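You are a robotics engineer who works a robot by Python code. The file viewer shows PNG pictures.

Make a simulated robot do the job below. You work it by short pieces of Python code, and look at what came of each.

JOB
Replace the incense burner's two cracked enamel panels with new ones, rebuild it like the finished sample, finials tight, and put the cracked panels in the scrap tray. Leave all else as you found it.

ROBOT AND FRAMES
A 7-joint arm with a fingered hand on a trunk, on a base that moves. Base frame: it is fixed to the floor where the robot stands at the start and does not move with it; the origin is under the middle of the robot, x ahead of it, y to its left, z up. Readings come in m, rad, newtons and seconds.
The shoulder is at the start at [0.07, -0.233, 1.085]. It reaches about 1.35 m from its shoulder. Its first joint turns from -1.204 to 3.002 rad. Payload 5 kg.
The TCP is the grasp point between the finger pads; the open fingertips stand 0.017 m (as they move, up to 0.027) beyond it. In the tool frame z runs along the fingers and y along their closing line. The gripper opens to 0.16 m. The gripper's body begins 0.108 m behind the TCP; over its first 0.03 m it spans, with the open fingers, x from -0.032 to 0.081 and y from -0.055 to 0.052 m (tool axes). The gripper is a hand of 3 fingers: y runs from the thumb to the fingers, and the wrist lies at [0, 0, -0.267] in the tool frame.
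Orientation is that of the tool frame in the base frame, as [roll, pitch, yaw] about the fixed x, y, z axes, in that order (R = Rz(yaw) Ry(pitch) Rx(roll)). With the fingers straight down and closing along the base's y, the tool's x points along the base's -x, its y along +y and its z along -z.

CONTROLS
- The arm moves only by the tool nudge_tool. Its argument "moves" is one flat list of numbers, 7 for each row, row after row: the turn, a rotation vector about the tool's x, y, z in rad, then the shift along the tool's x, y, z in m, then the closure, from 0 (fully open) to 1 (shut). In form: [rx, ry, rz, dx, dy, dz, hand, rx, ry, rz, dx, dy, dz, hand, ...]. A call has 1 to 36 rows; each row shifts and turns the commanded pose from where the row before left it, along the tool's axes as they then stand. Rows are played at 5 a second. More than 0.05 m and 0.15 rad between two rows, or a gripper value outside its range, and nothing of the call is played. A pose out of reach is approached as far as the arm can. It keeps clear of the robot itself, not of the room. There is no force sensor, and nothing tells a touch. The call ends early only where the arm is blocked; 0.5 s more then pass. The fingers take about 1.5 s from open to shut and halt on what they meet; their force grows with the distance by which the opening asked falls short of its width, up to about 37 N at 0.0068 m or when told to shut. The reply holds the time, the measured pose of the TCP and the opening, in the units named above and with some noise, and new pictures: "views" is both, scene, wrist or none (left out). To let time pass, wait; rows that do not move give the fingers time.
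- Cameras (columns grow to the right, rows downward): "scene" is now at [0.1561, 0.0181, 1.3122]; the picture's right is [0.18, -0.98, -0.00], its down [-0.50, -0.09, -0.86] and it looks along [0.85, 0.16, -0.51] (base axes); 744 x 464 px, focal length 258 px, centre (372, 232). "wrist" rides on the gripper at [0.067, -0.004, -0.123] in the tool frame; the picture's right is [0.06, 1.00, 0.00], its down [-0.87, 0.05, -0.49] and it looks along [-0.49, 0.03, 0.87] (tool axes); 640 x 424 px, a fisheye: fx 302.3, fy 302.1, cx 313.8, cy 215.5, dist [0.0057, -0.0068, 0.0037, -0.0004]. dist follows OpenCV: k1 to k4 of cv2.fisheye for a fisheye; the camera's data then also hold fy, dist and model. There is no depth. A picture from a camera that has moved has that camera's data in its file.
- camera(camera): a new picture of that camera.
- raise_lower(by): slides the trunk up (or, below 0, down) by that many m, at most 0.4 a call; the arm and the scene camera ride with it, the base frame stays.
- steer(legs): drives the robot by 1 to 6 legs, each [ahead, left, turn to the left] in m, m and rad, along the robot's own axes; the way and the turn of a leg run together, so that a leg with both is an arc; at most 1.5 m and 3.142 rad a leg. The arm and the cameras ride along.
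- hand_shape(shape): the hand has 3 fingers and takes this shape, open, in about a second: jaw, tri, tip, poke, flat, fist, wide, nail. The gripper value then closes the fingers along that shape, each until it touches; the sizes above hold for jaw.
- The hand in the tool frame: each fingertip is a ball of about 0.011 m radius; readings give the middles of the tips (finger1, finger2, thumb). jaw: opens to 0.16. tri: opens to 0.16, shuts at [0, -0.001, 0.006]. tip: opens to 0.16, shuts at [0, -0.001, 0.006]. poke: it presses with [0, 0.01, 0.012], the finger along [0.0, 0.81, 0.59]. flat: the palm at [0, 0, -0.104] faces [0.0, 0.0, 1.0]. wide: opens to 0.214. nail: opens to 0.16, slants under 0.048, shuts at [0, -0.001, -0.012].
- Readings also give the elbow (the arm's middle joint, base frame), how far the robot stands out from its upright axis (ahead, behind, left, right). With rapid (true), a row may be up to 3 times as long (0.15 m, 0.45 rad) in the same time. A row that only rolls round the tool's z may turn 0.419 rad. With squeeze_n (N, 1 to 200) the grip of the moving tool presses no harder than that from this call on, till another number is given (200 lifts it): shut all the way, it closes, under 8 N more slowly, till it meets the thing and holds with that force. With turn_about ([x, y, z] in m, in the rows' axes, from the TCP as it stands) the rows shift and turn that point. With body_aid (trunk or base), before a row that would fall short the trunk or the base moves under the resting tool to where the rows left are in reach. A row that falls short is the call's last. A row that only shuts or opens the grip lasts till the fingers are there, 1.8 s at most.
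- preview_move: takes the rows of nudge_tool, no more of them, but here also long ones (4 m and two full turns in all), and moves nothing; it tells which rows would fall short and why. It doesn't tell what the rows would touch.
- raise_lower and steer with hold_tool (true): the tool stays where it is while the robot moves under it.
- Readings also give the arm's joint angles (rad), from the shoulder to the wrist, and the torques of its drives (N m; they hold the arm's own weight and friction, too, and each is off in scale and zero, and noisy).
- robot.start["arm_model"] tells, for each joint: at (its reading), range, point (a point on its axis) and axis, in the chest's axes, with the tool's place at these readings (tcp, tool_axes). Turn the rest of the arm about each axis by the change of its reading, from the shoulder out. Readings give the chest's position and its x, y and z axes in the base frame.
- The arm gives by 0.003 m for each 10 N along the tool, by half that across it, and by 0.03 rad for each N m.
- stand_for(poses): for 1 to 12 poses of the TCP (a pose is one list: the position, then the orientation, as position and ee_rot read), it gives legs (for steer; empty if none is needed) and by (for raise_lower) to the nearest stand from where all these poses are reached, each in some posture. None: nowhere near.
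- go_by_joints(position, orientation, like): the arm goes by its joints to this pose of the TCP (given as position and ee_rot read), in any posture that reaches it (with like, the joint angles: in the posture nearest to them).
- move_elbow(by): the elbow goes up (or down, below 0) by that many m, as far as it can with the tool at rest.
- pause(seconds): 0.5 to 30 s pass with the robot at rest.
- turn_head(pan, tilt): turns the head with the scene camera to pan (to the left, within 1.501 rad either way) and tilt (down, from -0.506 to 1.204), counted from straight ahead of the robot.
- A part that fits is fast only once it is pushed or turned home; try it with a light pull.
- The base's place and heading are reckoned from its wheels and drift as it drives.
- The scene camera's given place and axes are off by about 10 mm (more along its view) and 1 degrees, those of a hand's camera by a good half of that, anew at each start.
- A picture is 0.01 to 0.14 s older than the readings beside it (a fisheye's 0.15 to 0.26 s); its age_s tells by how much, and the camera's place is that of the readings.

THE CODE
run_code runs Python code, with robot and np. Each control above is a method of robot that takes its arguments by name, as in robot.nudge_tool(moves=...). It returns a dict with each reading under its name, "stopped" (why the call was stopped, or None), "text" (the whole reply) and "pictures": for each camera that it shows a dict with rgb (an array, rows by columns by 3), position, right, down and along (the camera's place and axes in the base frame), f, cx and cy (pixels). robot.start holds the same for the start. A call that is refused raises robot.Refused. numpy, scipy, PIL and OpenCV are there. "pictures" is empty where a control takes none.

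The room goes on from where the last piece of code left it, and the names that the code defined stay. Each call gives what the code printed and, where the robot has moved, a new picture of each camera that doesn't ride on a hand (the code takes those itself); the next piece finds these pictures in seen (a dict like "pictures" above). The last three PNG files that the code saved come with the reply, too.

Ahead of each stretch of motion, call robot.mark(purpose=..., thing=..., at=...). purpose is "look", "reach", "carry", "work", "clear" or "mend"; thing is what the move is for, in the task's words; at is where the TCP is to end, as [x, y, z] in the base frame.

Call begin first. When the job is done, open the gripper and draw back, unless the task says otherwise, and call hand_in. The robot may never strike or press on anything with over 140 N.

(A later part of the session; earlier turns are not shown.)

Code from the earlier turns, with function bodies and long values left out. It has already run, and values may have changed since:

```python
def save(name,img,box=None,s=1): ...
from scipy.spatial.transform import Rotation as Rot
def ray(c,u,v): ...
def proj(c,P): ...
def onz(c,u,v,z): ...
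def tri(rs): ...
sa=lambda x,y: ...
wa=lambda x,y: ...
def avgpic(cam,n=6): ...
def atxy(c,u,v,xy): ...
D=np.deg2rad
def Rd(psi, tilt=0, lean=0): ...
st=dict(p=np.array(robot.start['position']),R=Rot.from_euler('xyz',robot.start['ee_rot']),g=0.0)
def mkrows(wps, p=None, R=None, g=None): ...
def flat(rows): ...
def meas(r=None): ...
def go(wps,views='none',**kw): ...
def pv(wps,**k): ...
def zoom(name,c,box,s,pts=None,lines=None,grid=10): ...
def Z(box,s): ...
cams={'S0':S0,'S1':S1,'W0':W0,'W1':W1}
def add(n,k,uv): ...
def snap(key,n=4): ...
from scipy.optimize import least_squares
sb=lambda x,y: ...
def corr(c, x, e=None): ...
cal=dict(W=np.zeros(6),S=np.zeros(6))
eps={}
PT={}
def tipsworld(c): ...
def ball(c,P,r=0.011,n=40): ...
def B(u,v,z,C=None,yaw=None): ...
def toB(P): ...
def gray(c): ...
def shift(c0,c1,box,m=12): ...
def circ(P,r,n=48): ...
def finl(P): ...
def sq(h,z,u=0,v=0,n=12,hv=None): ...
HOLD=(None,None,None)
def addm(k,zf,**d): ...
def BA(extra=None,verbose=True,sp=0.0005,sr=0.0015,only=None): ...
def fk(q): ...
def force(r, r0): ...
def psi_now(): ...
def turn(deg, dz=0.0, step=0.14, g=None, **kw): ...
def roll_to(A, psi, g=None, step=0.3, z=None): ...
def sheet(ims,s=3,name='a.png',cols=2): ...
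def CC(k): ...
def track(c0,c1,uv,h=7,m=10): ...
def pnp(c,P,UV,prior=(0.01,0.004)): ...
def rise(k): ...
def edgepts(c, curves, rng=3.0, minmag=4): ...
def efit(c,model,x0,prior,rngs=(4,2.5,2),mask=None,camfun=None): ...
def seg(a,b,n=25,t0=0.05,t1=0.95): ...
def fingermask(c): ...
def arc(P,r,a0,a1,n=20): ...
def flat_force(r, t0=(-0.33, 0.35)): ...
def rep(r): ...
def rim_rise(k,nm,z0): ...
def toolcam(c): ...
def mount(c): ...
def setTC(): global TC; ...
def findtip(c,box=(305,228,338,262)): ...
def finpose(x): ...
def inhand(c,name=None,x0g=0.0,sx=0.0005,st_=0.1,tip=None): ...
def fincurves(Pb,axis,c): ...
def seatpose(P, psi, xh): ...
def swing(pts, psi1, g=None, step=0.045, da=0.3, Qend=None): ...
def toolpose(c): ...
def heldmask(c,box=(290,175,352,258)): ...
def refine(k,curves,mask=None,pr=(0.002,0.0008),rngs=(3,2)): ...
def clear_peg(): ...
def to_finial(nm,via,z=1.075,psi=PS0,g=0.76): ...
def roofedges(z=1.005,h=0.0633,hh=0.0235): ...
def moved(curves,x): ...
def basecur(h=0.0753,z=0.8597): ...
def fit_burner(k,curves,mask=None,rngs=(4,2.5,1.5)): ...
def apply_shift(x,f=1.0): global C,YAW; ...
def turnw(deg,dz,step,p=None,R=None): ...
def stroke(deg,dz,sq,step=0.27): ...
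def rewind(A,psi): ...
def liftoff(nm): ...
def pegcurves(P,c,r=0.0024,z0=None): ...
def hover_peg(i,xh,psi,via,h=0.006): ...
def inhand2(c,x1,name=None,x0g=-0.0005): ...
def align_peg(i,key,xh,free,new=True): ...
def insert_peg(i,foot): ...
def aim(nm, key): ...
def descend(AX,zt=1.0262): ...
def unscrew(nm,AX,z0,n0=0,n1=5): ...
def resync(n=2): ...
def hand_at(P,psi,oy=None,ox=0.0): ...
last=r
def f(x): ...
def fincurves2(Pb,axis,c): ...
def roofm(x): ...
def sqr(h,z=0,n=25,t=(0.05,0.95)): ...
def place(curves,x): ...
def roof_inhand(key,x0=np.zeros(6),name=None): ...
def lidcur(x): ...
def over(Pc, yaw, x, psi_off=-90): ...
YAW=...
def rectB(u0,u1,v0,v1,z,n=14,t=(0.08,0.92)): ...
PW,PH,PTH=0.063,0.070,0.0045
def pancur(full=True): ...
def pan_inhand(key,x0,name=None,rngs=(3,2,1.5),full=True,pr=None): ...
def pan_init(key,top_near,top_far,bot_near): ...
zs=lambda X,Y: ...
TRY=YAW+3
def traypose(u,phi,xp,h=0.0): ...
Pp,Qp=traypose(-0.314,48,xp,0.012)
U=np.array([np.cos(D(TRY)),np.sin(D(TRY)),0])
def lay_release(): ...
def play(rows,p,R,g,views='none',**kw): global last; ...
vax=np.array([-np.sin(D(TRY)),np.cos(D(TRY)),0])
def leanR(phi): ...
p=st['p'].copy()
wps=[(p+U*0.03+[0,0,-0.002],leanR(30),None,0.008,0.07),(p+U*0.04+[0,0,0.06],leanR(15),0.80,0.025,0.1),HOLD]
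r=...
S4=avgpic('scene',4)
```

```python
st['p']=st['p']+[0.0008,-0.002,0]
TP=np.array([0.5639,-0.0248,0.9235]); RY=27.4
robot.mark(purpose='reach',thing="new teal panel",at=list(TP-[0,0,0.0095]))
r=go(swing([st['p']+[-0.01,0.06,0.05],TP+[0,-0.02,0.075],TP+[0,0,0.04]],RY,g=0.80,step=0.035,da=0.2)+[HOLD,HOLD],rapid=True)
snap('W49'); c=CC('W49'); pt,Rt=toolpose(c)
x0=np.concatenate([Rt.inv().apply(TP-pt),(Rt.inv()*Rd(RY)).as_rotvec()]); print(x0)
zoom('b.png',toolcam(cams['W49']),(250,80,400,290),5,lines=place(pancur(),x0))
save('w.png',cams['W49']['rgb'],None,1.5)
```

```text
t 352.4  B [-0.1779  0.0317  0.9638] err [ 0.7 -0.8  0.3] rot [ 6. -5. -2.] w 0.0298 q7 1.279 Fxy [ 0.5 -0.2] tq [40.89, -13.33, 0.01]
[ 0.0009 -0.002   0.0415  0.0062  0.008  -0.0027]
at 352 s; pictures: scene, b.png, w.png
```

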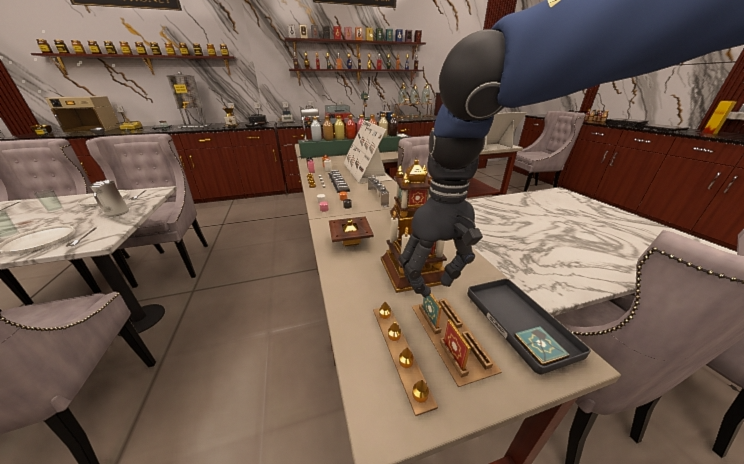

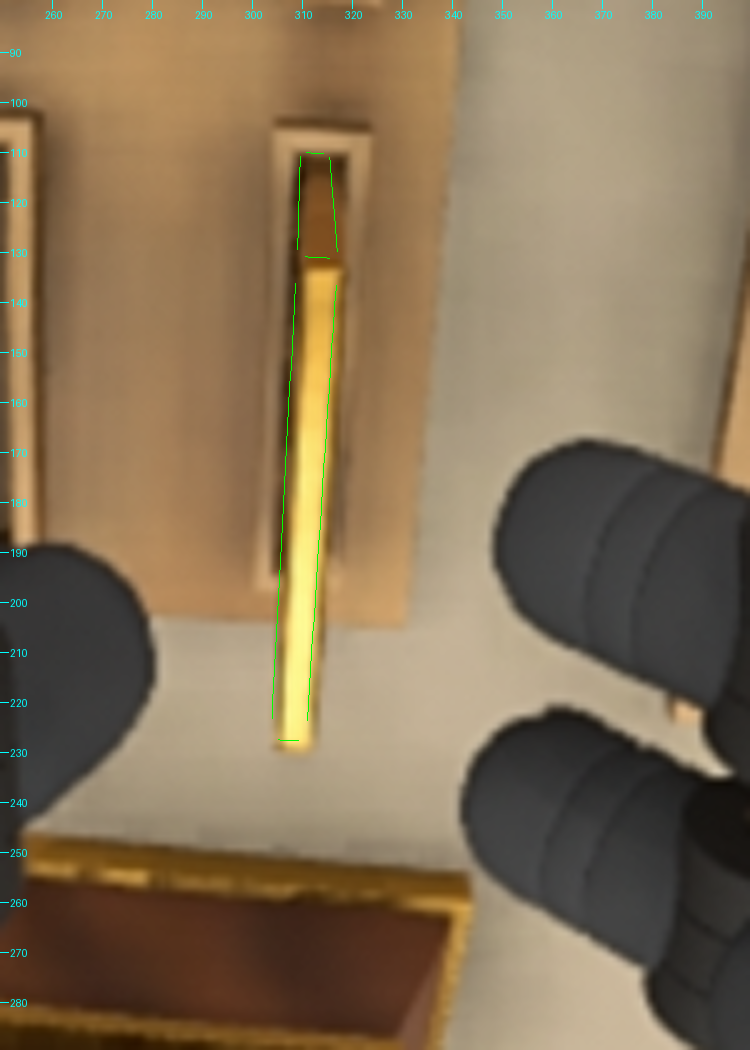

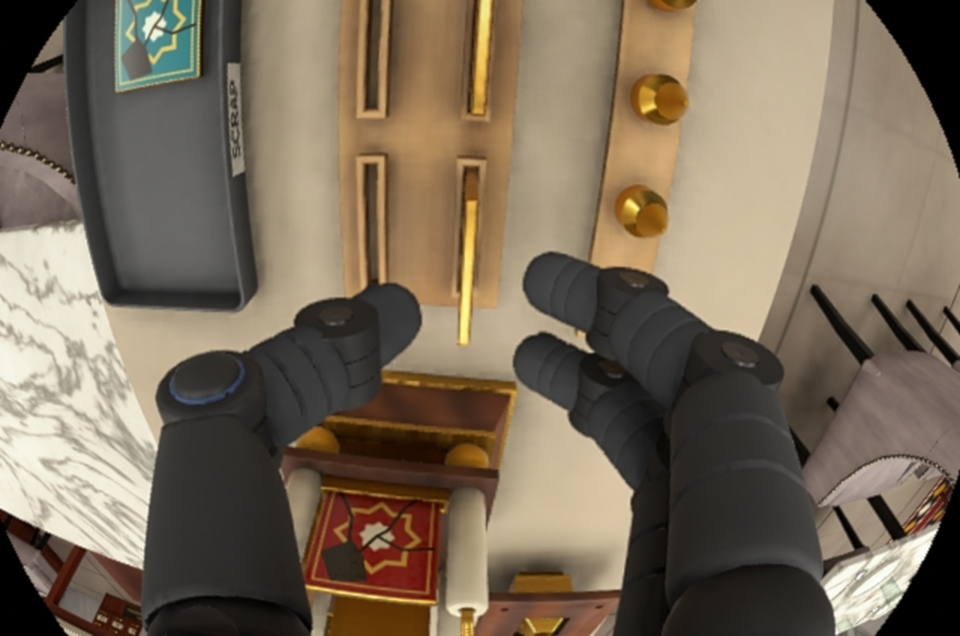

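```python
x=pan_inhand('W49',x0+[-0.001,0.0007,0,0,0,0],pr=[0.001,0.002,0.001,0.02,0.005,0.02])
T=st['p']+st['R'].apply([x[0],x[1]-0.0003,0.0415+0.0100])
r0=go([(T+[0,0,0.012],None,0.82,0.02),(T,None,0.82,0.006)])
r=go([(None,None,1.0)],squeeze_n=10); print(r['fingertips'])
robot.mark(purpose='carry',thing="new teal panel",at=list(B(0,0.046,0.985)))
r=go([(T+[0,0,0.014],None,None,0.005)]); F=force(r,r0); print(F.round(1))
if F[2]>-5:
    r=go([(T+[0,0,0.06],None,None,0.023)])
snap('W50'); xp=pan_inhand('W50',np.array([0,0.0017,-0.0098,0.034,0,0.025]),'a.png')
```

```text
panel in hand [ -0.5  -1.1  41.9 -31.8  26.4 -25.9] sd [0.1 0.1 0.3 3.6 1.8 2.8] 0.22
t 353.5  B [-0.1769  0.0331  0.912 ] err [0.  1.9 0. ] rot [ 6. -5.  0.] w 0.0277 q7 1.304 Fxy [-0.  -0.3] tq [44.16, -11.98, -0.03]
t 355.0  B [-0.1768  0.0332  0.9123] err [0.  2.  0.3] rot [ 6. -5.  0.] w 0.0 q7 1.304 Fxy [-0.1 -0.3] tq [43.02, -11.71, 0.03]
[[0.015, 0.0107, 0.007], [-0.0148, 0.0119, 0.0058], [0.0004, -0.0102, 0.0049]]
t 356.1  B [-0.1769  0.0339  0.9266] err [-0.4  2.6  0.6] rot [ 6. -5. -2.] w 0.0 q7 1.297 Fxy [-0.   0.8] tq [43.11, -13.02, -0.03]
[-0.6  0.3  0.8]
t 357.1  B [-0.1764  0.0327  0.9734] err [0.6 1.7 1.4] rot [ 6. -5.  0.] w 0.0 q7 1.271 Fxy [-0.   0.1] tq [41.78, -14.06, 0.02]
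panel in hand [  0.4   2.1 -11.9  34.1   9.8 -16. ] sd [0.1 0.  0.2 5.6 1.4 2.5] 0.17
at 357 s; pictures: scene, a.png
```

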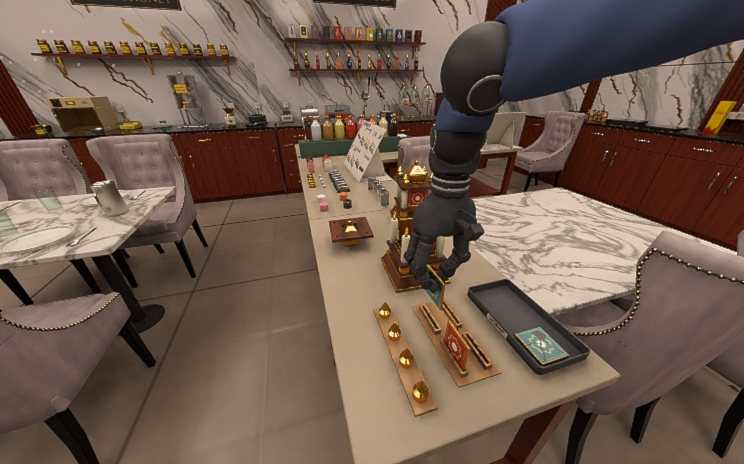

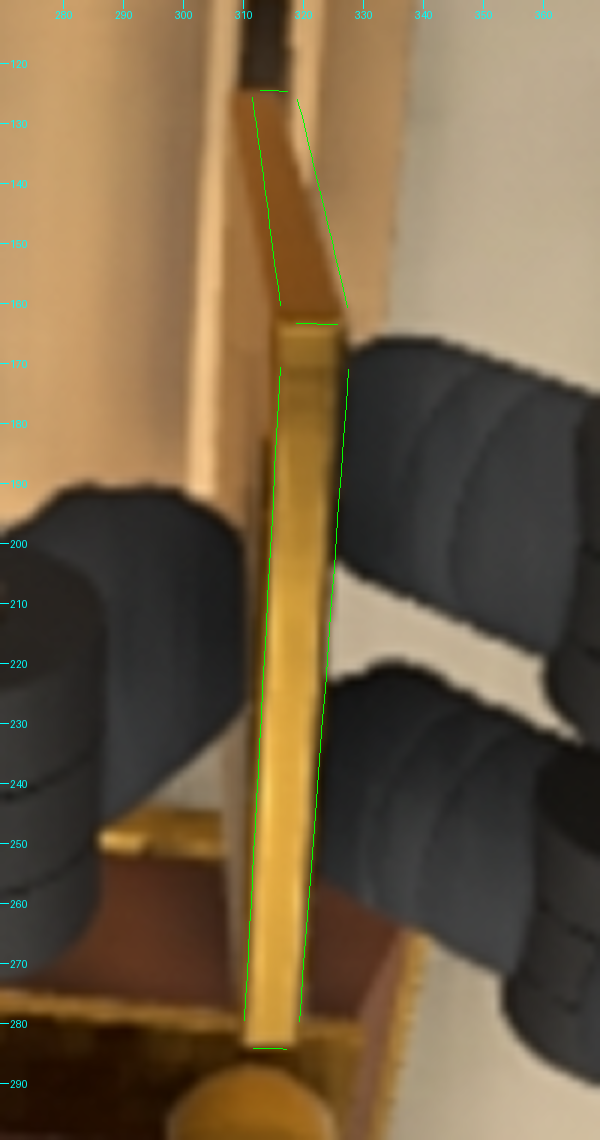

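```python
zp=Z((270,110),6)
x0=pan_init('W50',zp(308,320),zp(270,1047),zp(254,91)); print((x0*1000).round(1))
xp=pan_inhand('W50',x0,'a.png',rngs=(1.5,1.25),pr=[0.0005,0.0005,0.001,0.01,0.005,0.01])
def panpose(P,psi,xp):
    # tool pose that hangs the held panel plumb with the middle of its lower edge at P
    Q=Rd(psi)*Rot.from_rotvec(xp[3:6]).inv(); b=place([np.array([[0,0,PH]])],xp)[0][0]; return np.array(P)-Q.apply(b),Q
st['p']=st['p']+[0.0,0.0005,0.0005]
Pp,Qp=panpose(B(0,0.046,1.004),YAW,xp); print(toB(Pp))
r=go(swing([st['p']+[0.0,0.005,0.10],B(-0.10,0.046,1.115),Pp+[0,0,0.05],Pp+[0,0,0.022]],YAW,Qend=Qp,step=0.03)+[(Pp,Qp,None,0.008),HOLD,HOLD],rapid=True)
snap('W51'); zoom('b.png',CC('W51'),(170,40,370,300),5)
```

```text
[  0.5   1.7 -11.4  54.2   2.7 -24. ]
panel in hand [  0.5   1.8 -12.   52.4   9.8 -29. ] sd [0.1 0.  0.2 2.3 1.2 1.7] 0.12
[0.0005 0.0449 1.062 ]
t 361.0  B [0.0003 0.0451 1.064 ] err [-0.3  0.2  2. ] rot [ 2. -5. -5.] w 0.0 q7 1.051 Fxy [-0.1 -1.1] tq [49.73, -16.43, -0.04]
at 361 s; pictures: scene, a.png, b.png
```

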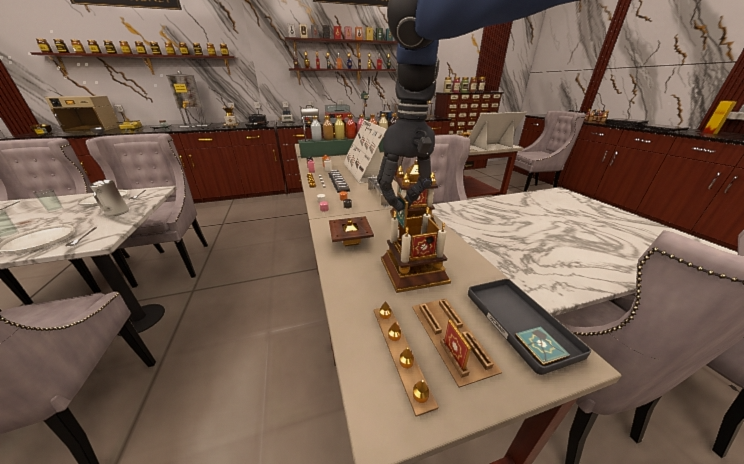

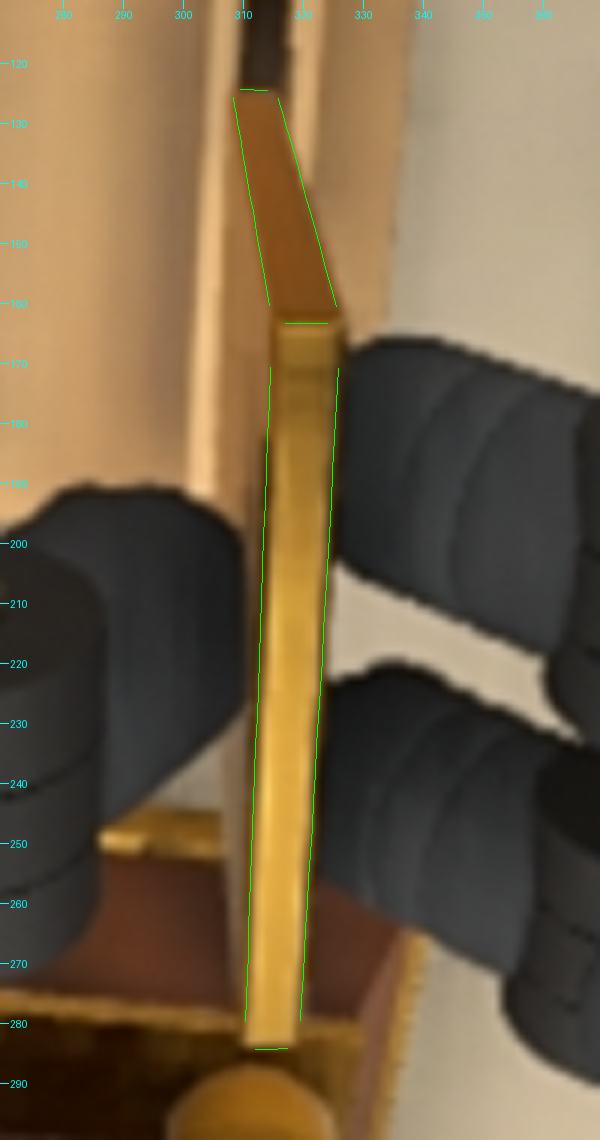

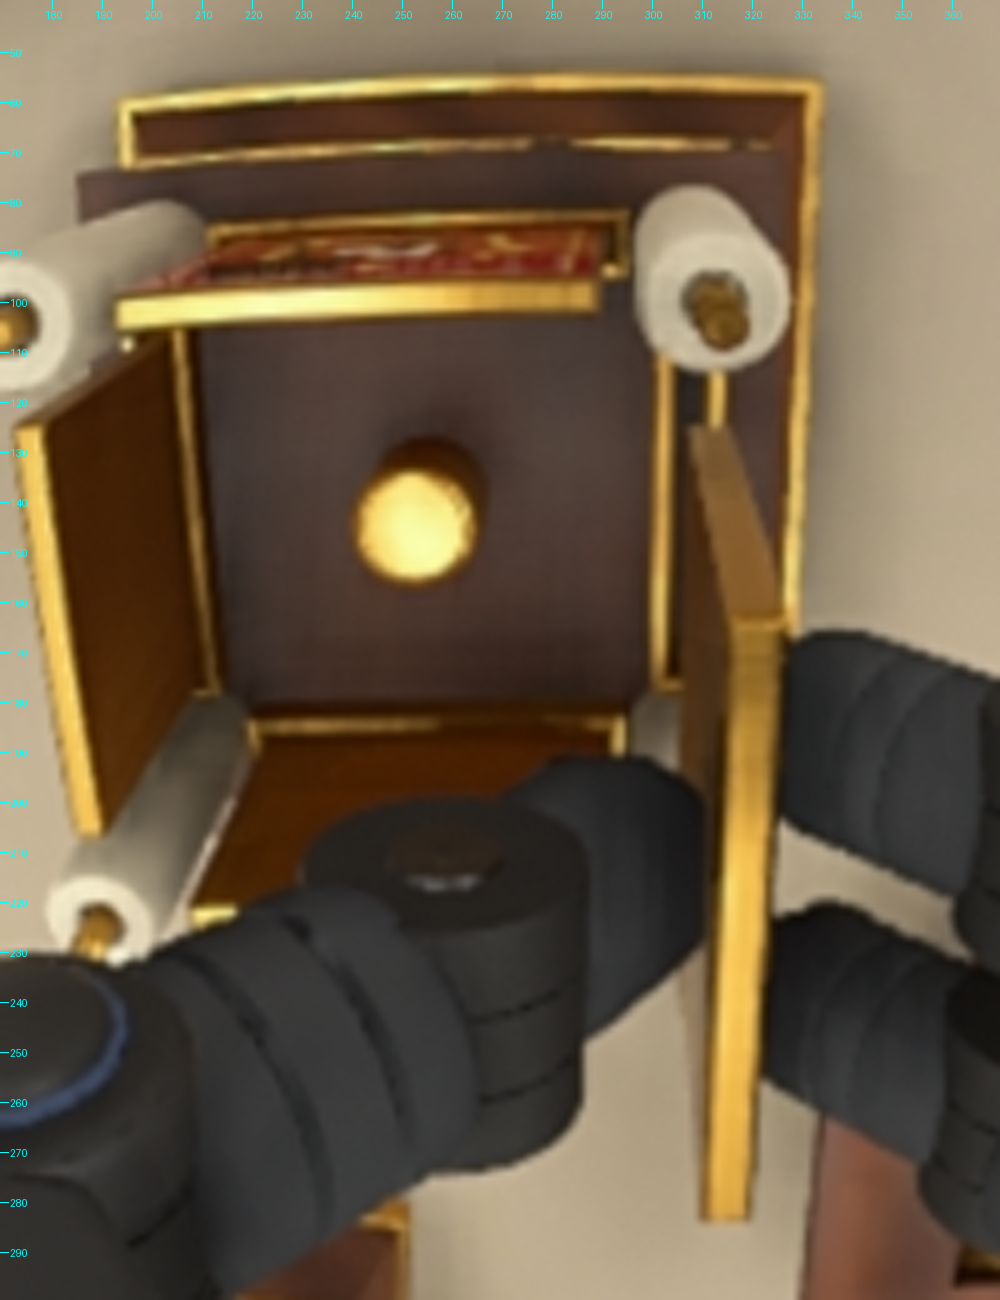

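```python
SL,SW,SZ,PO=0.0350,0.0049,0.932,0.046
def sockpt(side,along,out):
    # wall-centre corner of a socket: side in N,L,F,R; along=+-1 (u for L,R; v for N,F); out=+1 outer, -1 inner
    d=PO+out*SW
    return {'N':B(-d,along*SL,SZ),'F':B(d,along*SL,SZ),'L':B(along*SL,d,SZ),'R':B(along*SL,-d,SZ)}[side]
def pnp2(key,P,UV,pr=(0.002,0.002)):
    c=corr(cams[key],cal['W']); P=np.array(P); UV=np.array(UV,float)
    f=lambda e: np.concatenate([(proj(corr(c,np.zeros(6),e),P)-UV).ravel()/0.4,e[:2]/pr[0],e[2:3]/0.01,e[3:5]/pr[1],e[5:]/0.001])
    o=least_squares(f,np.zeros(6),loss='soft_l1',x_scale=0.001); eps[key]=o.x; c=CC(key)
    print('cam',(o.x*1000).round(1),'res',np.linalg.norm(proj(c,P)-UV,axis=1).round(1)); return c
def pan_corners(c,xp):
    pt,Rt=toolpose(c); q=place([np.array([[PW/2,0,PH],[-PW/2,0,PH],[0,0,0]])],xp)[0]; return np.array([toB(pt+Rt.apply(a)) for a in q])
zz=Z((170,40),5)
c=pnp2('W51',[sockpt('N',-1,1),sockpt('N',1,1),sockpt('N',1,-1),sockpt('L',1,-1),sockpt('F',-1,-1),sockpt('F',1,-1),sockpt('R',1,-1),B(-PO,PO,1.020),B(-0.0753,-0.0753,0.8597),B(-0.0753,0.0753,0.8597)],
  [zz(*a) for a in [(213,231),(622,217),(620,271),(657,685),(252,722),(619,721),(216,692),(727,325),(120,101),(824,80)]])
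xp2=pan_inhand('W51',xp,rngs=(1.5,1.25),pr=[0.0005,0.0005,0.001,0.01,0.005,0.01])
print((pan_corners(c,xp2)*1000).round(1)); print((pan_corners(c,xp)*1000).round(1))
```

```text
cam [-0.4  3.2  0.2  0.3 -0.3  1.6] res [0.6 0.9 1.1 0.7 0.  0.8 0.4 1.  0.8 0.1]
panel in hand [  0.2   1.9 -11.2  46.2  11.2 -38.9] sd [0.1 0.  0.2 2.7 1.5 1.8] 0.14
[[ -31.5   46.2 1006.8]
 [  31.5   46.5 1007. ]
 [  -0.3   45.8 1076.9]]
[[ -31.8   45.9 1007.5]
 [  31.2   45.5 1007.8]
 [  -0.6   45.6 1077.7]]
at 361 s; pictures: none, as the robot has not moved
```

```python
xp=(xp+xp2)/2
r=go([(st['p']+[0.0003,0.0002,-0.055],None,None,0.014),(st['p']+[0.0003,0.0002,-0.069],None,None,0.007),HOLD,HOLD])
snap('W52'); zoom('b.png',CC('W52'),(150,40,370,300),5,pts=[sockpt(s,a,o) for s in 'NLFR' for a in (-1,1) for o in (-1,1)])
```

```text
t 362.7  B [-0.0007  0.0454  0.9951] err [-1.6 -0.2  2.1] rot [ 2. -5. -5.] w 0.0 q7 1.115 Fxy [ 0.3 -1.2] tq [51.29, -15.66, 0.01]
at 363 s; pictures: scene, b.png
```

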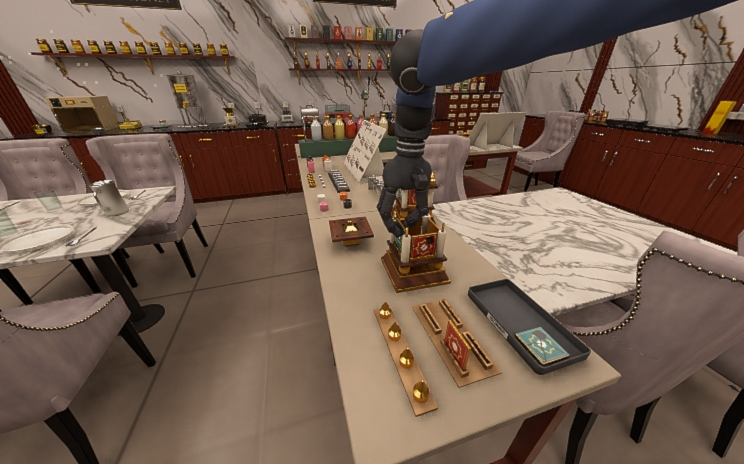

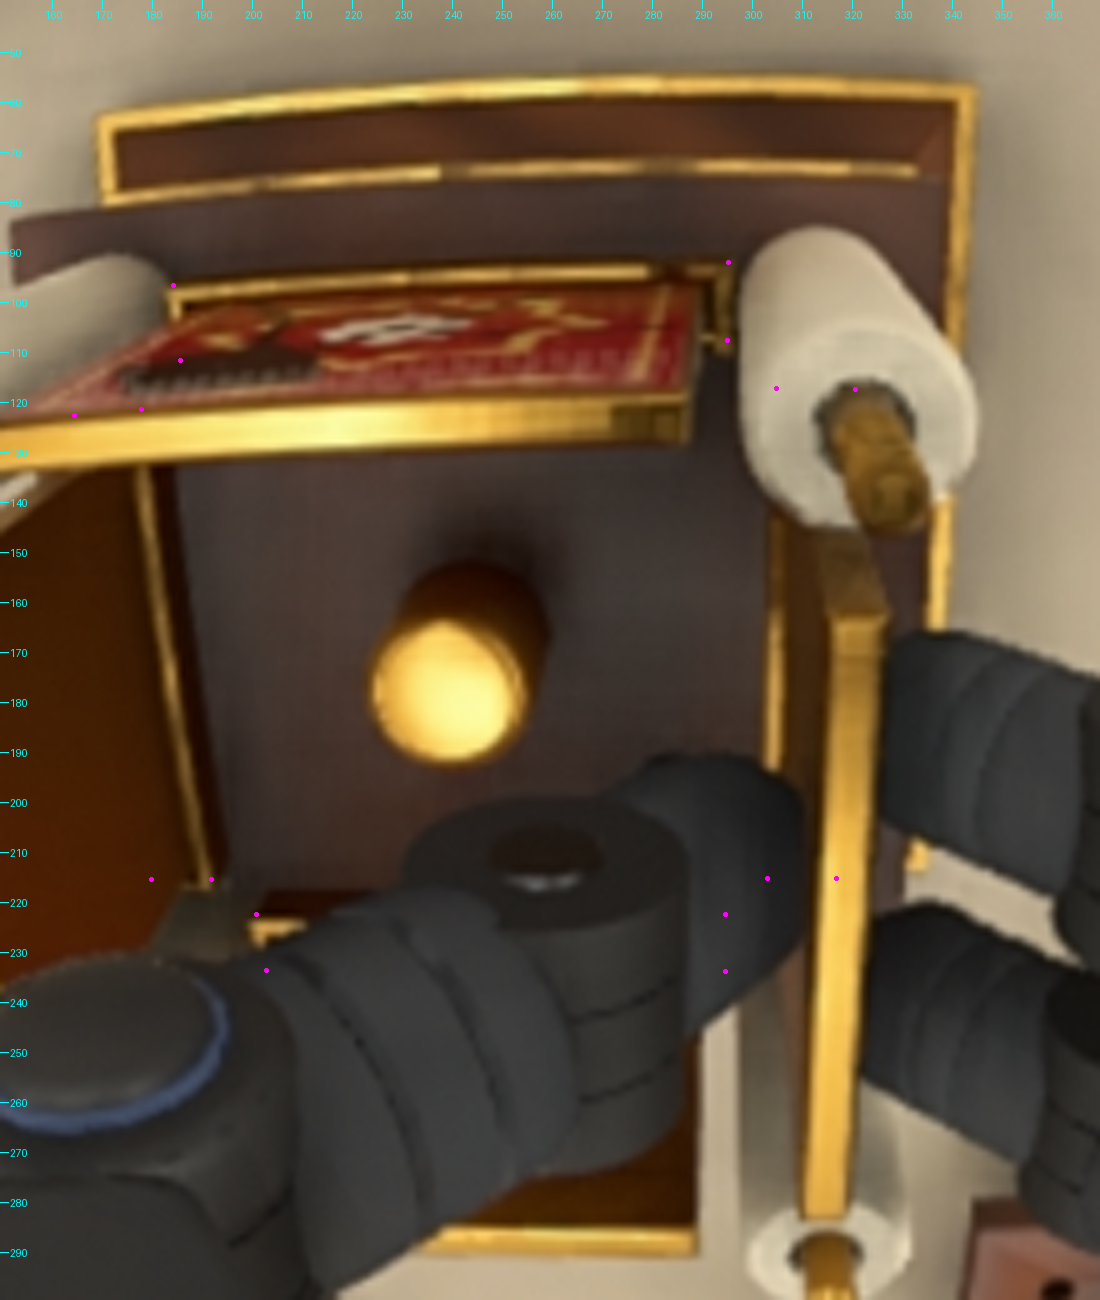

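```python
zz=Z((150,40),5)
c=pnp2('W52',[sockpt('N',-1,1),sockpt('N',1,1),sockpt('N',1,-1),sockpt('F',-1,-1),sockpt('R',1,-1),B(-PO,PO,1.020),B(-0.0753,-0.0753,0.8597),B(-0.0753,0.0753,0.8597)],
  [zz(*a) for a in [(174,296),(724,270),(723,345),(256,928),(207,886),(897,492),(96,117),(978,87)]])
pc=pan_corners(c,xp); print((pc*1000).round(1))
def Bv(du,dv,dz=0): return B(du,dv,dz)-B(0,0,0)
m=pc[:2].mean(0); d=Bv(-m[0],PO-m[1]); print(d)
r0=last; p=st['p'].copy()
r=go([(p+d+[0,0,-0.003],None,None),(p+d+[0,0,-0.0095],None,None,0.003)]); F=force(r,r0); print(F.round(1))
snap('W53'); print(shift(cams['W52'],cams['W53'],(306,235,326,290),6))
if F[2]<2.5:
    r=go([(st['p']+[0,0,-0.004],None,None,0.002)]); F=force(r,r0); print(F.round(1))
    snap('W53'); print(shift(cams['W52'],cams['W53'],(306,235,326,290),6))
zoom('b.png',CC('W53'),(150,40,370,300),5)
S4=avgpic('scene',4); zoom('a.png',S4,(365,180,465,290),8)
```

```text
cam [-0.   7.6  0.6 -0.2 -0.4 -0.5] res [0.9 1.1 1.1 1.  0.7 0.5 0.8 0.3]
[[ -32.2   45.4  936.9]
 [  30.8   45.4  936.7]
 [  -0.6   44.9 1006.8]]
[0.0004 0.0009 0.    ]
t 364.0  B [0.001  0.0453 0.985 ] err [-0.4 -0.5  1.5] rot [ 2. -5. -5.] w 0.0 q7 1.121 Fxy [ 0.4 -0.4] tq [51.3, -15.69, -0.07]
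[ 0.1 -0.2  2. ]
[ 0.256  -0.805   0.8986]
t 364.6  B [0.001  0.0452 0.9832] err [-0.4 -0.6  3.7] rot [ 5. -7. -8.] w 0.0 q7 1.122 Fxy [ 0.3 -0.9] tq [50.49, -14.41, -0.04]
[ 0.5 -0.2  2.3]
[ 0.0363 -0.7884  0.9053]
at 365 s; pictures: scene, b.png, a.png
```

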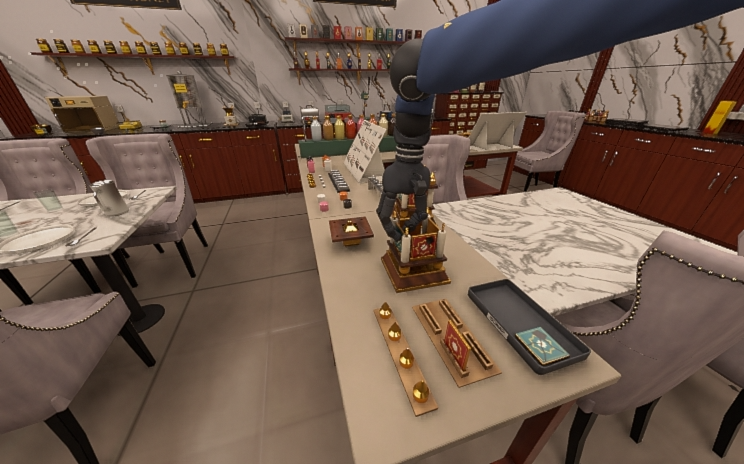

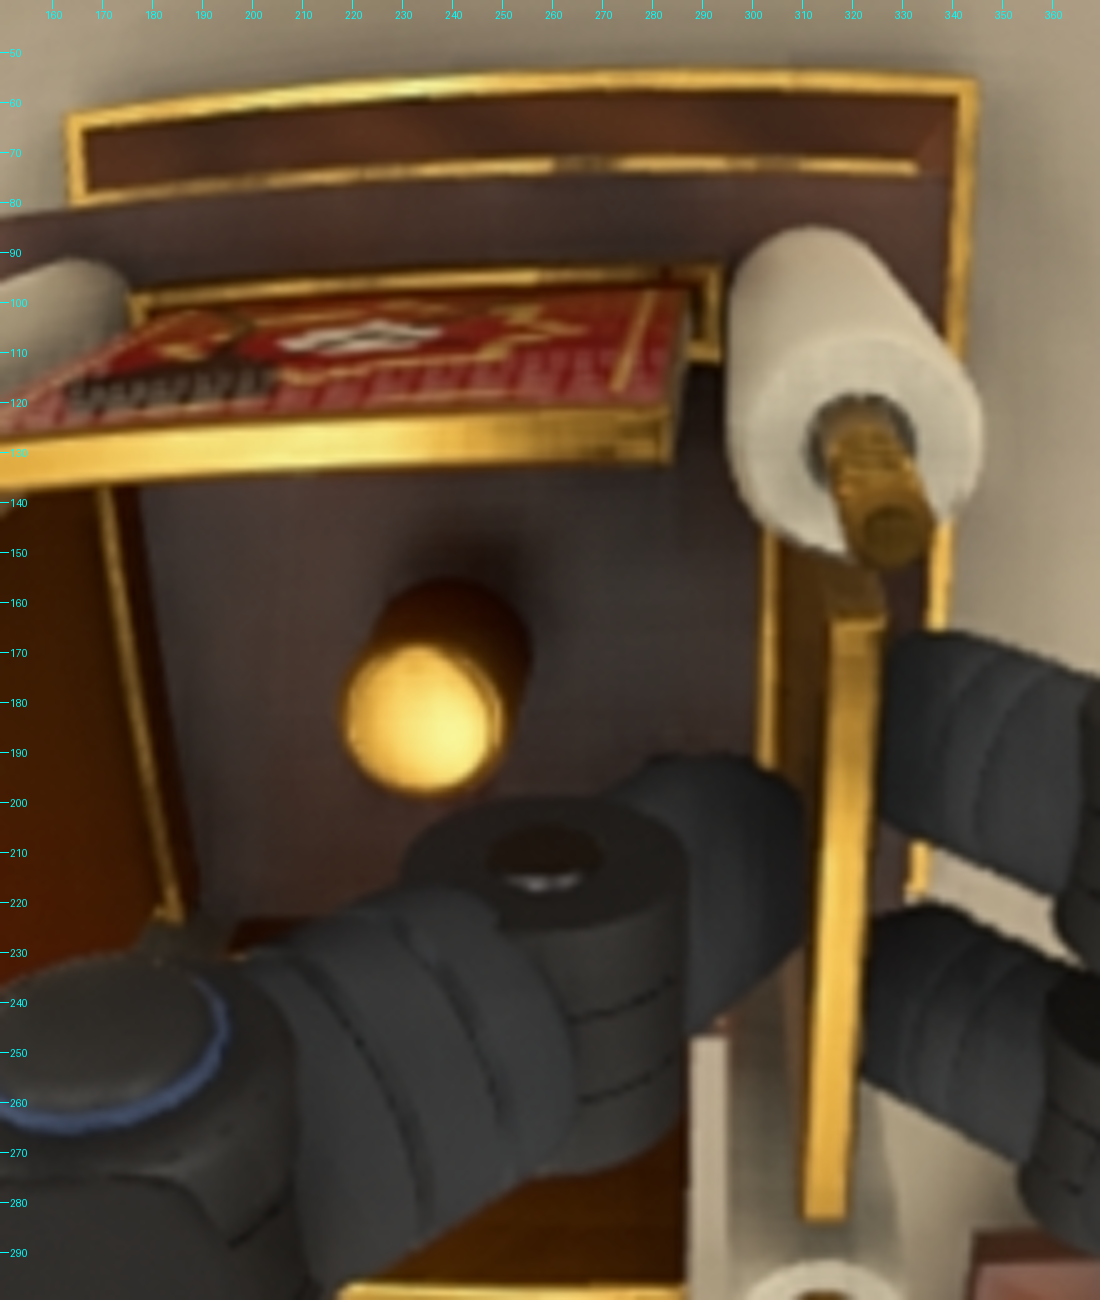

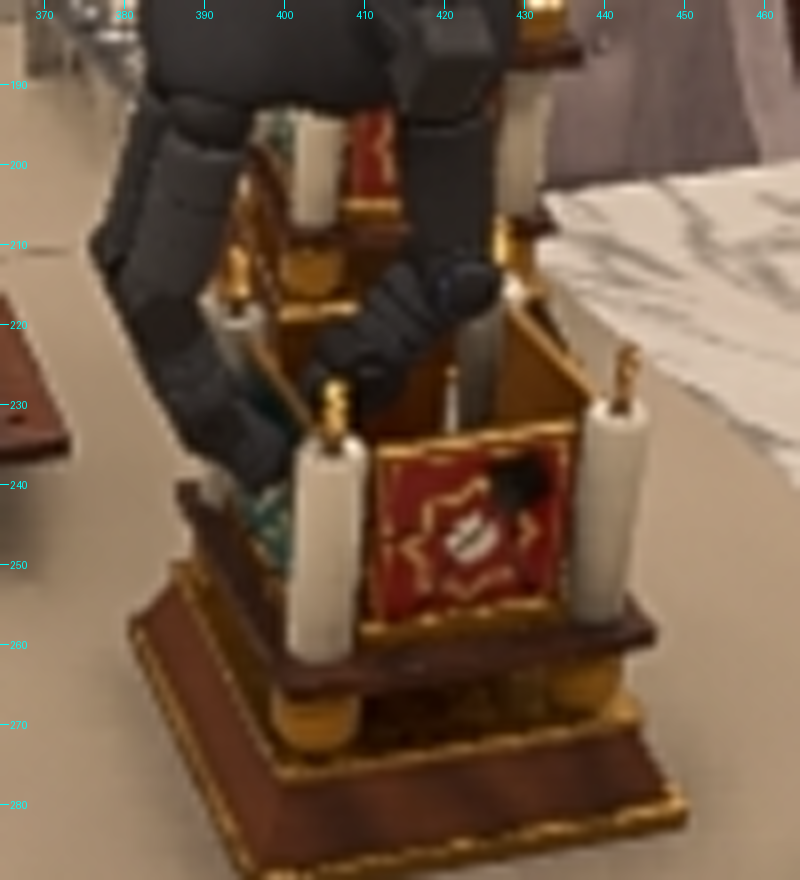

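```python
robot.mark(purpose='clear',thing="new teal panel",at=list(B(0,0.046,1.05)))
r=go([(st['p']+[0,0,0.0015],None,None),(None,None,0.82)])
robot.mark(purpose='reach',thing="cracked red panel",at=list(B(-PO,0,0.985)))
p0=st['p'].copy()
r=go([(p0+[0,0,0.06],None,None,0.025)])
st['p']=st['p']+[-0.0004,-0.0004,0.0015]
r=go(swing([B(-0.02,0.03,1.06),B(-PO,0,1.05)],YAW+90,step=0.03,da=0.2)+[HOLD,HOLD],rapid=True)
snap('W54'); zoom('b.png',CC('W54'),(130,40,370,300),5,pts=[sockpt(s,a,o) for s in 'NLFR' for a in (-1,1) for o in (-1,1)]+[B(a*PO,b*PO,1.02) for a in (-1,1) for b in (-1,1)])
```

```text
t 366.1  B [0.0013 0.0461 0.9837] err [-0.5  0.4  2.7] rot [ 3. -6. -7.] w 0.0271 q7 1.122 Fxy [ 0.1 -1. ] tq [50.77, -14.45, 0.0]
t 367.2  B [0.002  0.0467 1.0437] err [-0.1  1.2  2.7] rot [ 3. -3. -6.] w 0.0271 q7 1.077 Fxy [ 0.1 -0.4] tq [49.65, -16.36, -0.01]
t 370.2  B [-0.0473  0.0011  1.0509] err [-1.6  0.5  0.9] rot [ 9. -7.  2.] w 0.0274 q7 -0.475 Fxy [0.1 0.3] tq [42.96, -18.48, 0.07]
at 370 s; pictures: scene, b.png
```

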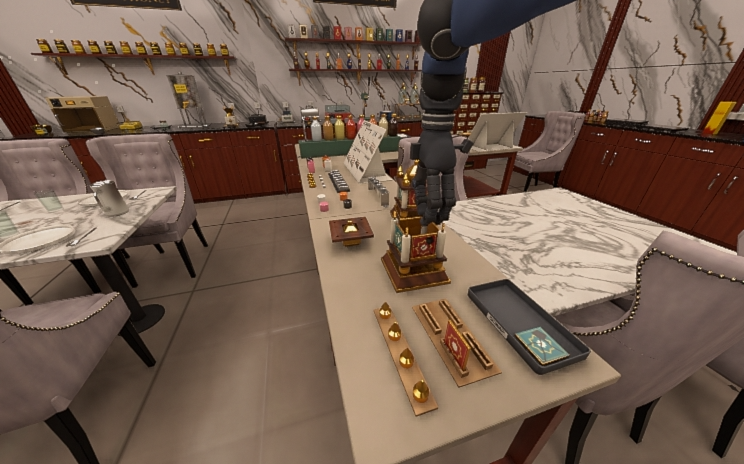

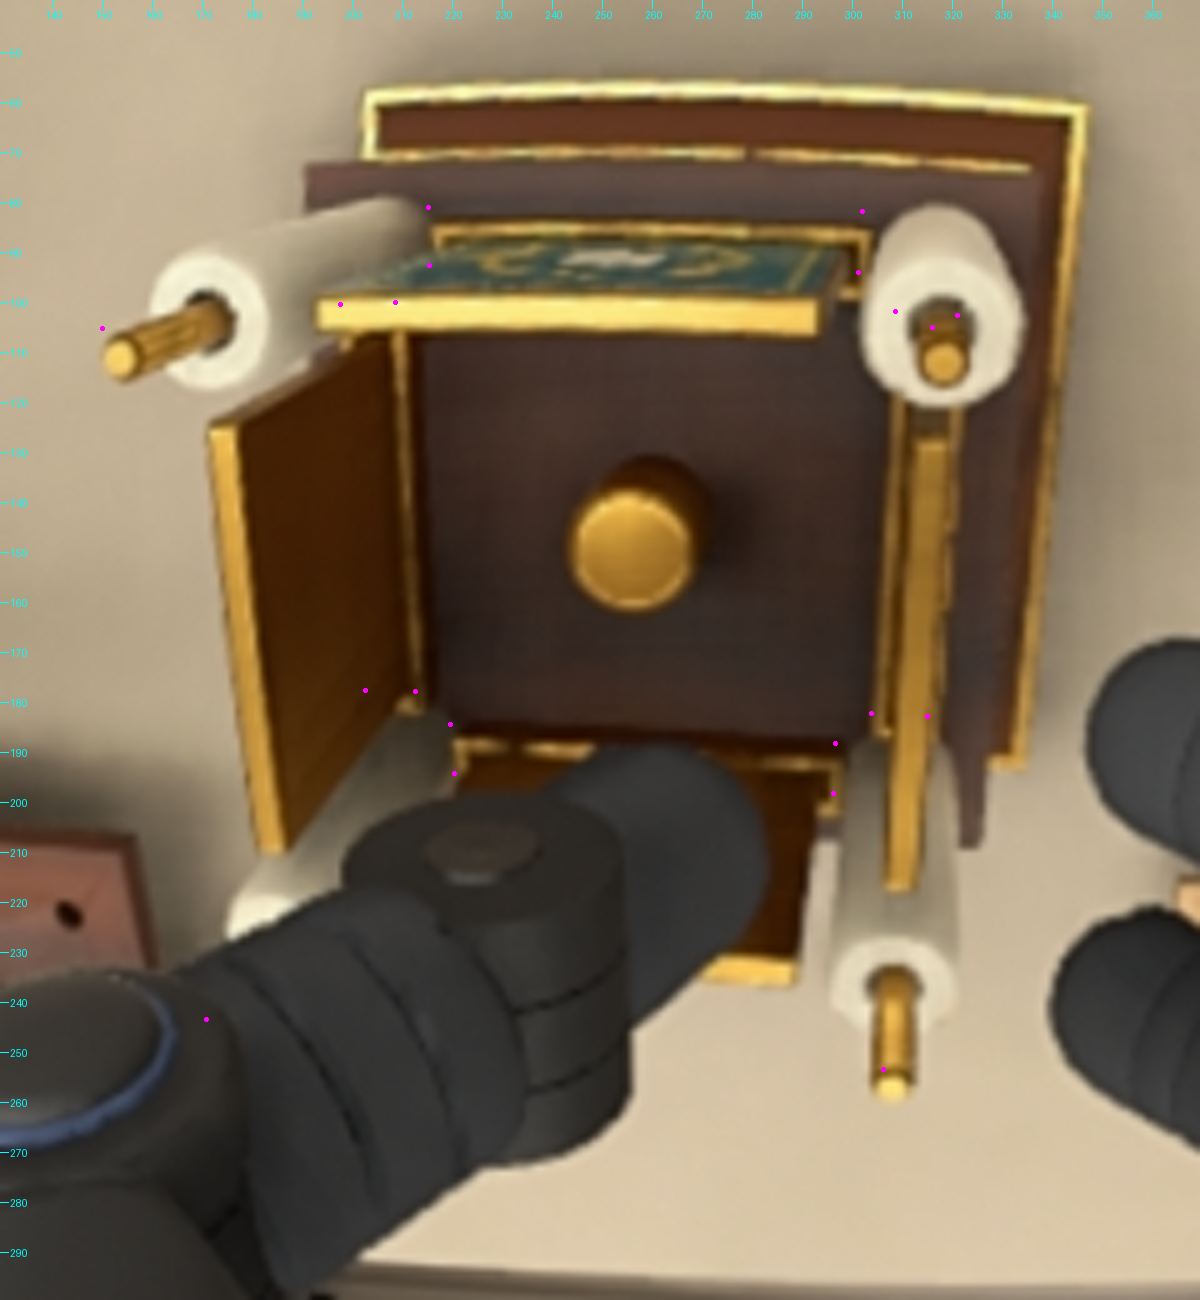

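```python
zz=Z((130,40),5)
c=pnp2('W54',[sockpt('R',1,1),sockpt('R',-1,1),sockpt('R',-1,-1),sockpt('N',1,-1),sockpt('L',1,-1),sockpt('L',-1,-1),sockpt('F',1,-1),B(-PO,-PO,1.020),B(PO,-PO,1.020),B(-PO,PO,1.020),B(0.0753,-0.0753,0.8597),B(-0.0753,-0.0753,0.8597)],
  [zz(*a) for a in [(438,233),(865,237),(862,295),(881,733),(460,745),(837,766),(418,708),(944,362),(121,358),(891,1087),(364,93),(1091,105)]],pr=(0.002,0.003))
pt,Rt=toolpose(c); print(toB(pt))
d=B(-PO,0.001,0.985)-pt; T=st['p']+d; print(d)
r0=go([(T+[0,0,0.012],None,0.82,0.02),(T,None,0.82,0.006)])
r=go([(None,None,1.0)],squeeze_n=10); print(r['fingertips'])
robot.mark(purpose='carry',thing="cracked red panel",at=list(B(-0.19,-0.152,0.90)))
r=go([(T+[0,0,0.012],None,None,0.004)]); F=force(r,r0); print(F.round(1))
if F[2]>-5:
    r=go([(T+[0,0,0.04],None,None,0.014),(T+[0,0,0.105],None,None,0.025)]); print(r['fingertips'])
snap('W55'); zoom('a.png',cams['W55'],(170,40,370,300),4)
xq=np.array([0,0.0017,-0.011,0.04,0,0])
def trayrows(u,phi):
    sv=st['psi']; Pp,Qp=traypose(u,phi,xq,0.0)
    w=swing([B(-0.12,-0.08,1.10),Pp+[0.01,0.005,0.10],Pp+[0,0,0.012]],TRY+90,Qend=Qp,step=0.035,da=0.15); st['psi']=sv
    return w,Pp,Qp
for u,phi in [(-0.228,45),(-0.228,38),(-0.228,32)]:
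    w,Pp,Qp=trayrows(u,phi)
    r=pv(w+[(Pp+U*0.006-[0,0,0.008],Qp,None),(Pp+U*0.04-[0,0,0.008],leanR(phi-15),None)])
```

```text
cam [-3.  -0.4  0.6  2.7 -2.9  1.4] res [0.5 0.7 0.7 0.8 0.6 1.2 1.5 0.5 0.2 0.3 0.6 0.3]
[-0.0467 -0.0012  1.0518]
[-0.0003  0.0023 -0.0668]
t 371.6  B [-0.0445  0.003   0.9838] err [0.5 1.1 0.6] rot [ 8. -5.  0.] w 0.0274 q7 -0.428 Fxy [-0.  -0.1] tq [47.44, -16.35, -0.01]
t 373.1  B [-0.0449  0.0028  0.9826] err [ 0.2  0.8 -0.6] rot [ 8. -5.  0.] w 0.0 q7 -0.426 Fxy [-0.7 -0.5] tq [46.02, -16.17, -0.03]
[[0.0149, 0.0113, 0.0075], [-0.0151, 0.0127, 0.007], [-0.0008, -0.0117, 0.0058]]
t 374.2  B [-0.0455  0.0034  0.9962] err [-0.6  1.1  1. ] rot [ 9. -6. -2.] w 0.0 q7 -0.436 Fxy [-0.5  0.4] tq [46.04, -16.81, -0.11]
[-0.6 -0.   0.7]
t 375.6  B [-0.0468  0.0026  1.0881] err [-1.5 -0.2 -0.1] rot [ 3. -7. -2.] w 0.0 q7 -0.513 Fxy [0.4 0.2] tq [43.12, -19.74, -0.03]
[[0.0151, 0.009, 0.007], [-0.0151, 0.0127, 0.007], [0.0001, -0.0106, 0.0048]]
18 would fall short: row 12, 13 (row 12: joint 3, 5 at its end (1 is at the shoulder); short by 0.01 m and 0.035 rad; another posture of the arm reaches the last pose; with body_aid the robot looks for a place from which the rows are in reach)
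fingertips at the last pose, as now bent (base frame): [[0.664, -0.196, 0.889], [0.649, -0.171, 0.89], [0.675, -0.174, 0.88]]
17 every row is in reach
fingertips at the last pose, as now bent (base frame): [[0.66, -0.199, 0.892], [0.644, -0.173, 0.893], [0.671, -0.176, 0.886]]
18 every row is in reach
fingertips at the last pose, as now bent (base frame): [[0.655, -0.201, 0.894], [0.64, -0.175, 0.895], [0.667, -0.178, 0.89]]
at 376 s; pictures: scene, a.png
```

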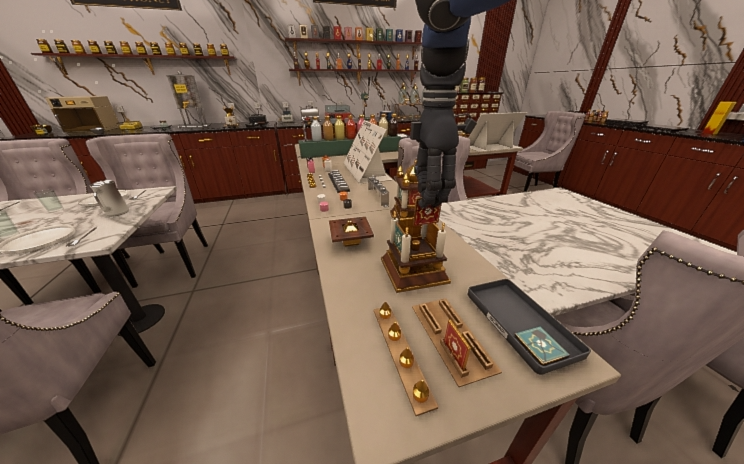

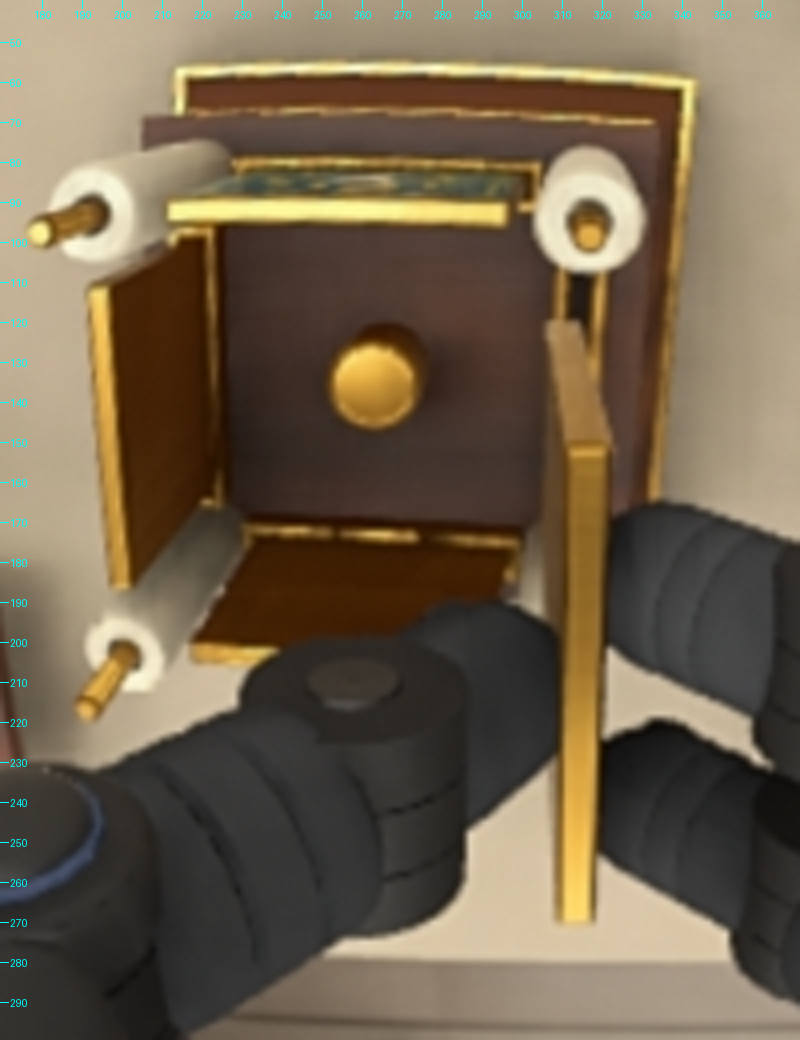

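```python
zq=Z((170,40),4)
xq=pan_init('W55',zq(589,445),zq(575,923),zq(563,322)); print((xq*1000).round(1))
w,Pp,Qp=trayrows(-0.228,37); st['psi']=TRY+90
r0=go(w+[(Pp+[0,0,0.003],None,None,0.005)])
e=np.array(r0['position'])-st['p']; Pp=Pp-[0,0,e[2]]
r=go([(Pp-[0,0,0.001],None,None),(Pp+U*0.007-[0,0,0.008],None,None,0.004)]); print(force(r,r0).round(1))
robot.mark(purpose='clear',thing="cracked red panel",at=list(Pp+U*0.04+[0,0,0.06]))
r=go([(None,None,0.86),(Pp+U*0.04-[0,0,0.009],leanR(22),None,0.008,0.07),(Pp+U*0.035+[0,0,0.05],leanR(10),0.80,0.025,0.1)])
S4=avgpic('scene',4); zoom('b.png',S4,(440,220,620,390),5)
```

```text
[  3.    0.5  -4.   46.6  -4.1 -38. ]
t 378.8  B [-0.19   -0.1494  0.9116] err [ 0.5  0.7 -2.2] rot [  4. -10.  -0.] w 0.0 q7 -1.035 Fxy [8.  7.3] tq [52.55, -14.26, -0.14]
t 379.9  B [-0.1824 -0.1484  0.9035] err [ 0.8  1.5 -1.6] rot [  2. -10.   2.] w 0.0 q7 -1.038 Fxy [5.9 6.2] tq [52.34, -12.13, 0.07]
[1.4 0.3 3.8]
t 383.0  B [-0.1556 -0.1473  0.9621] err [-0.2  0.7 -1. ] rot [ 8. -8. -1.] w 0.0327 q7 -0.759 Fxy [1.2 1.7] tq [44.15, -13.94, -0.05]
at 383 s; pictures: scene, b.png
```

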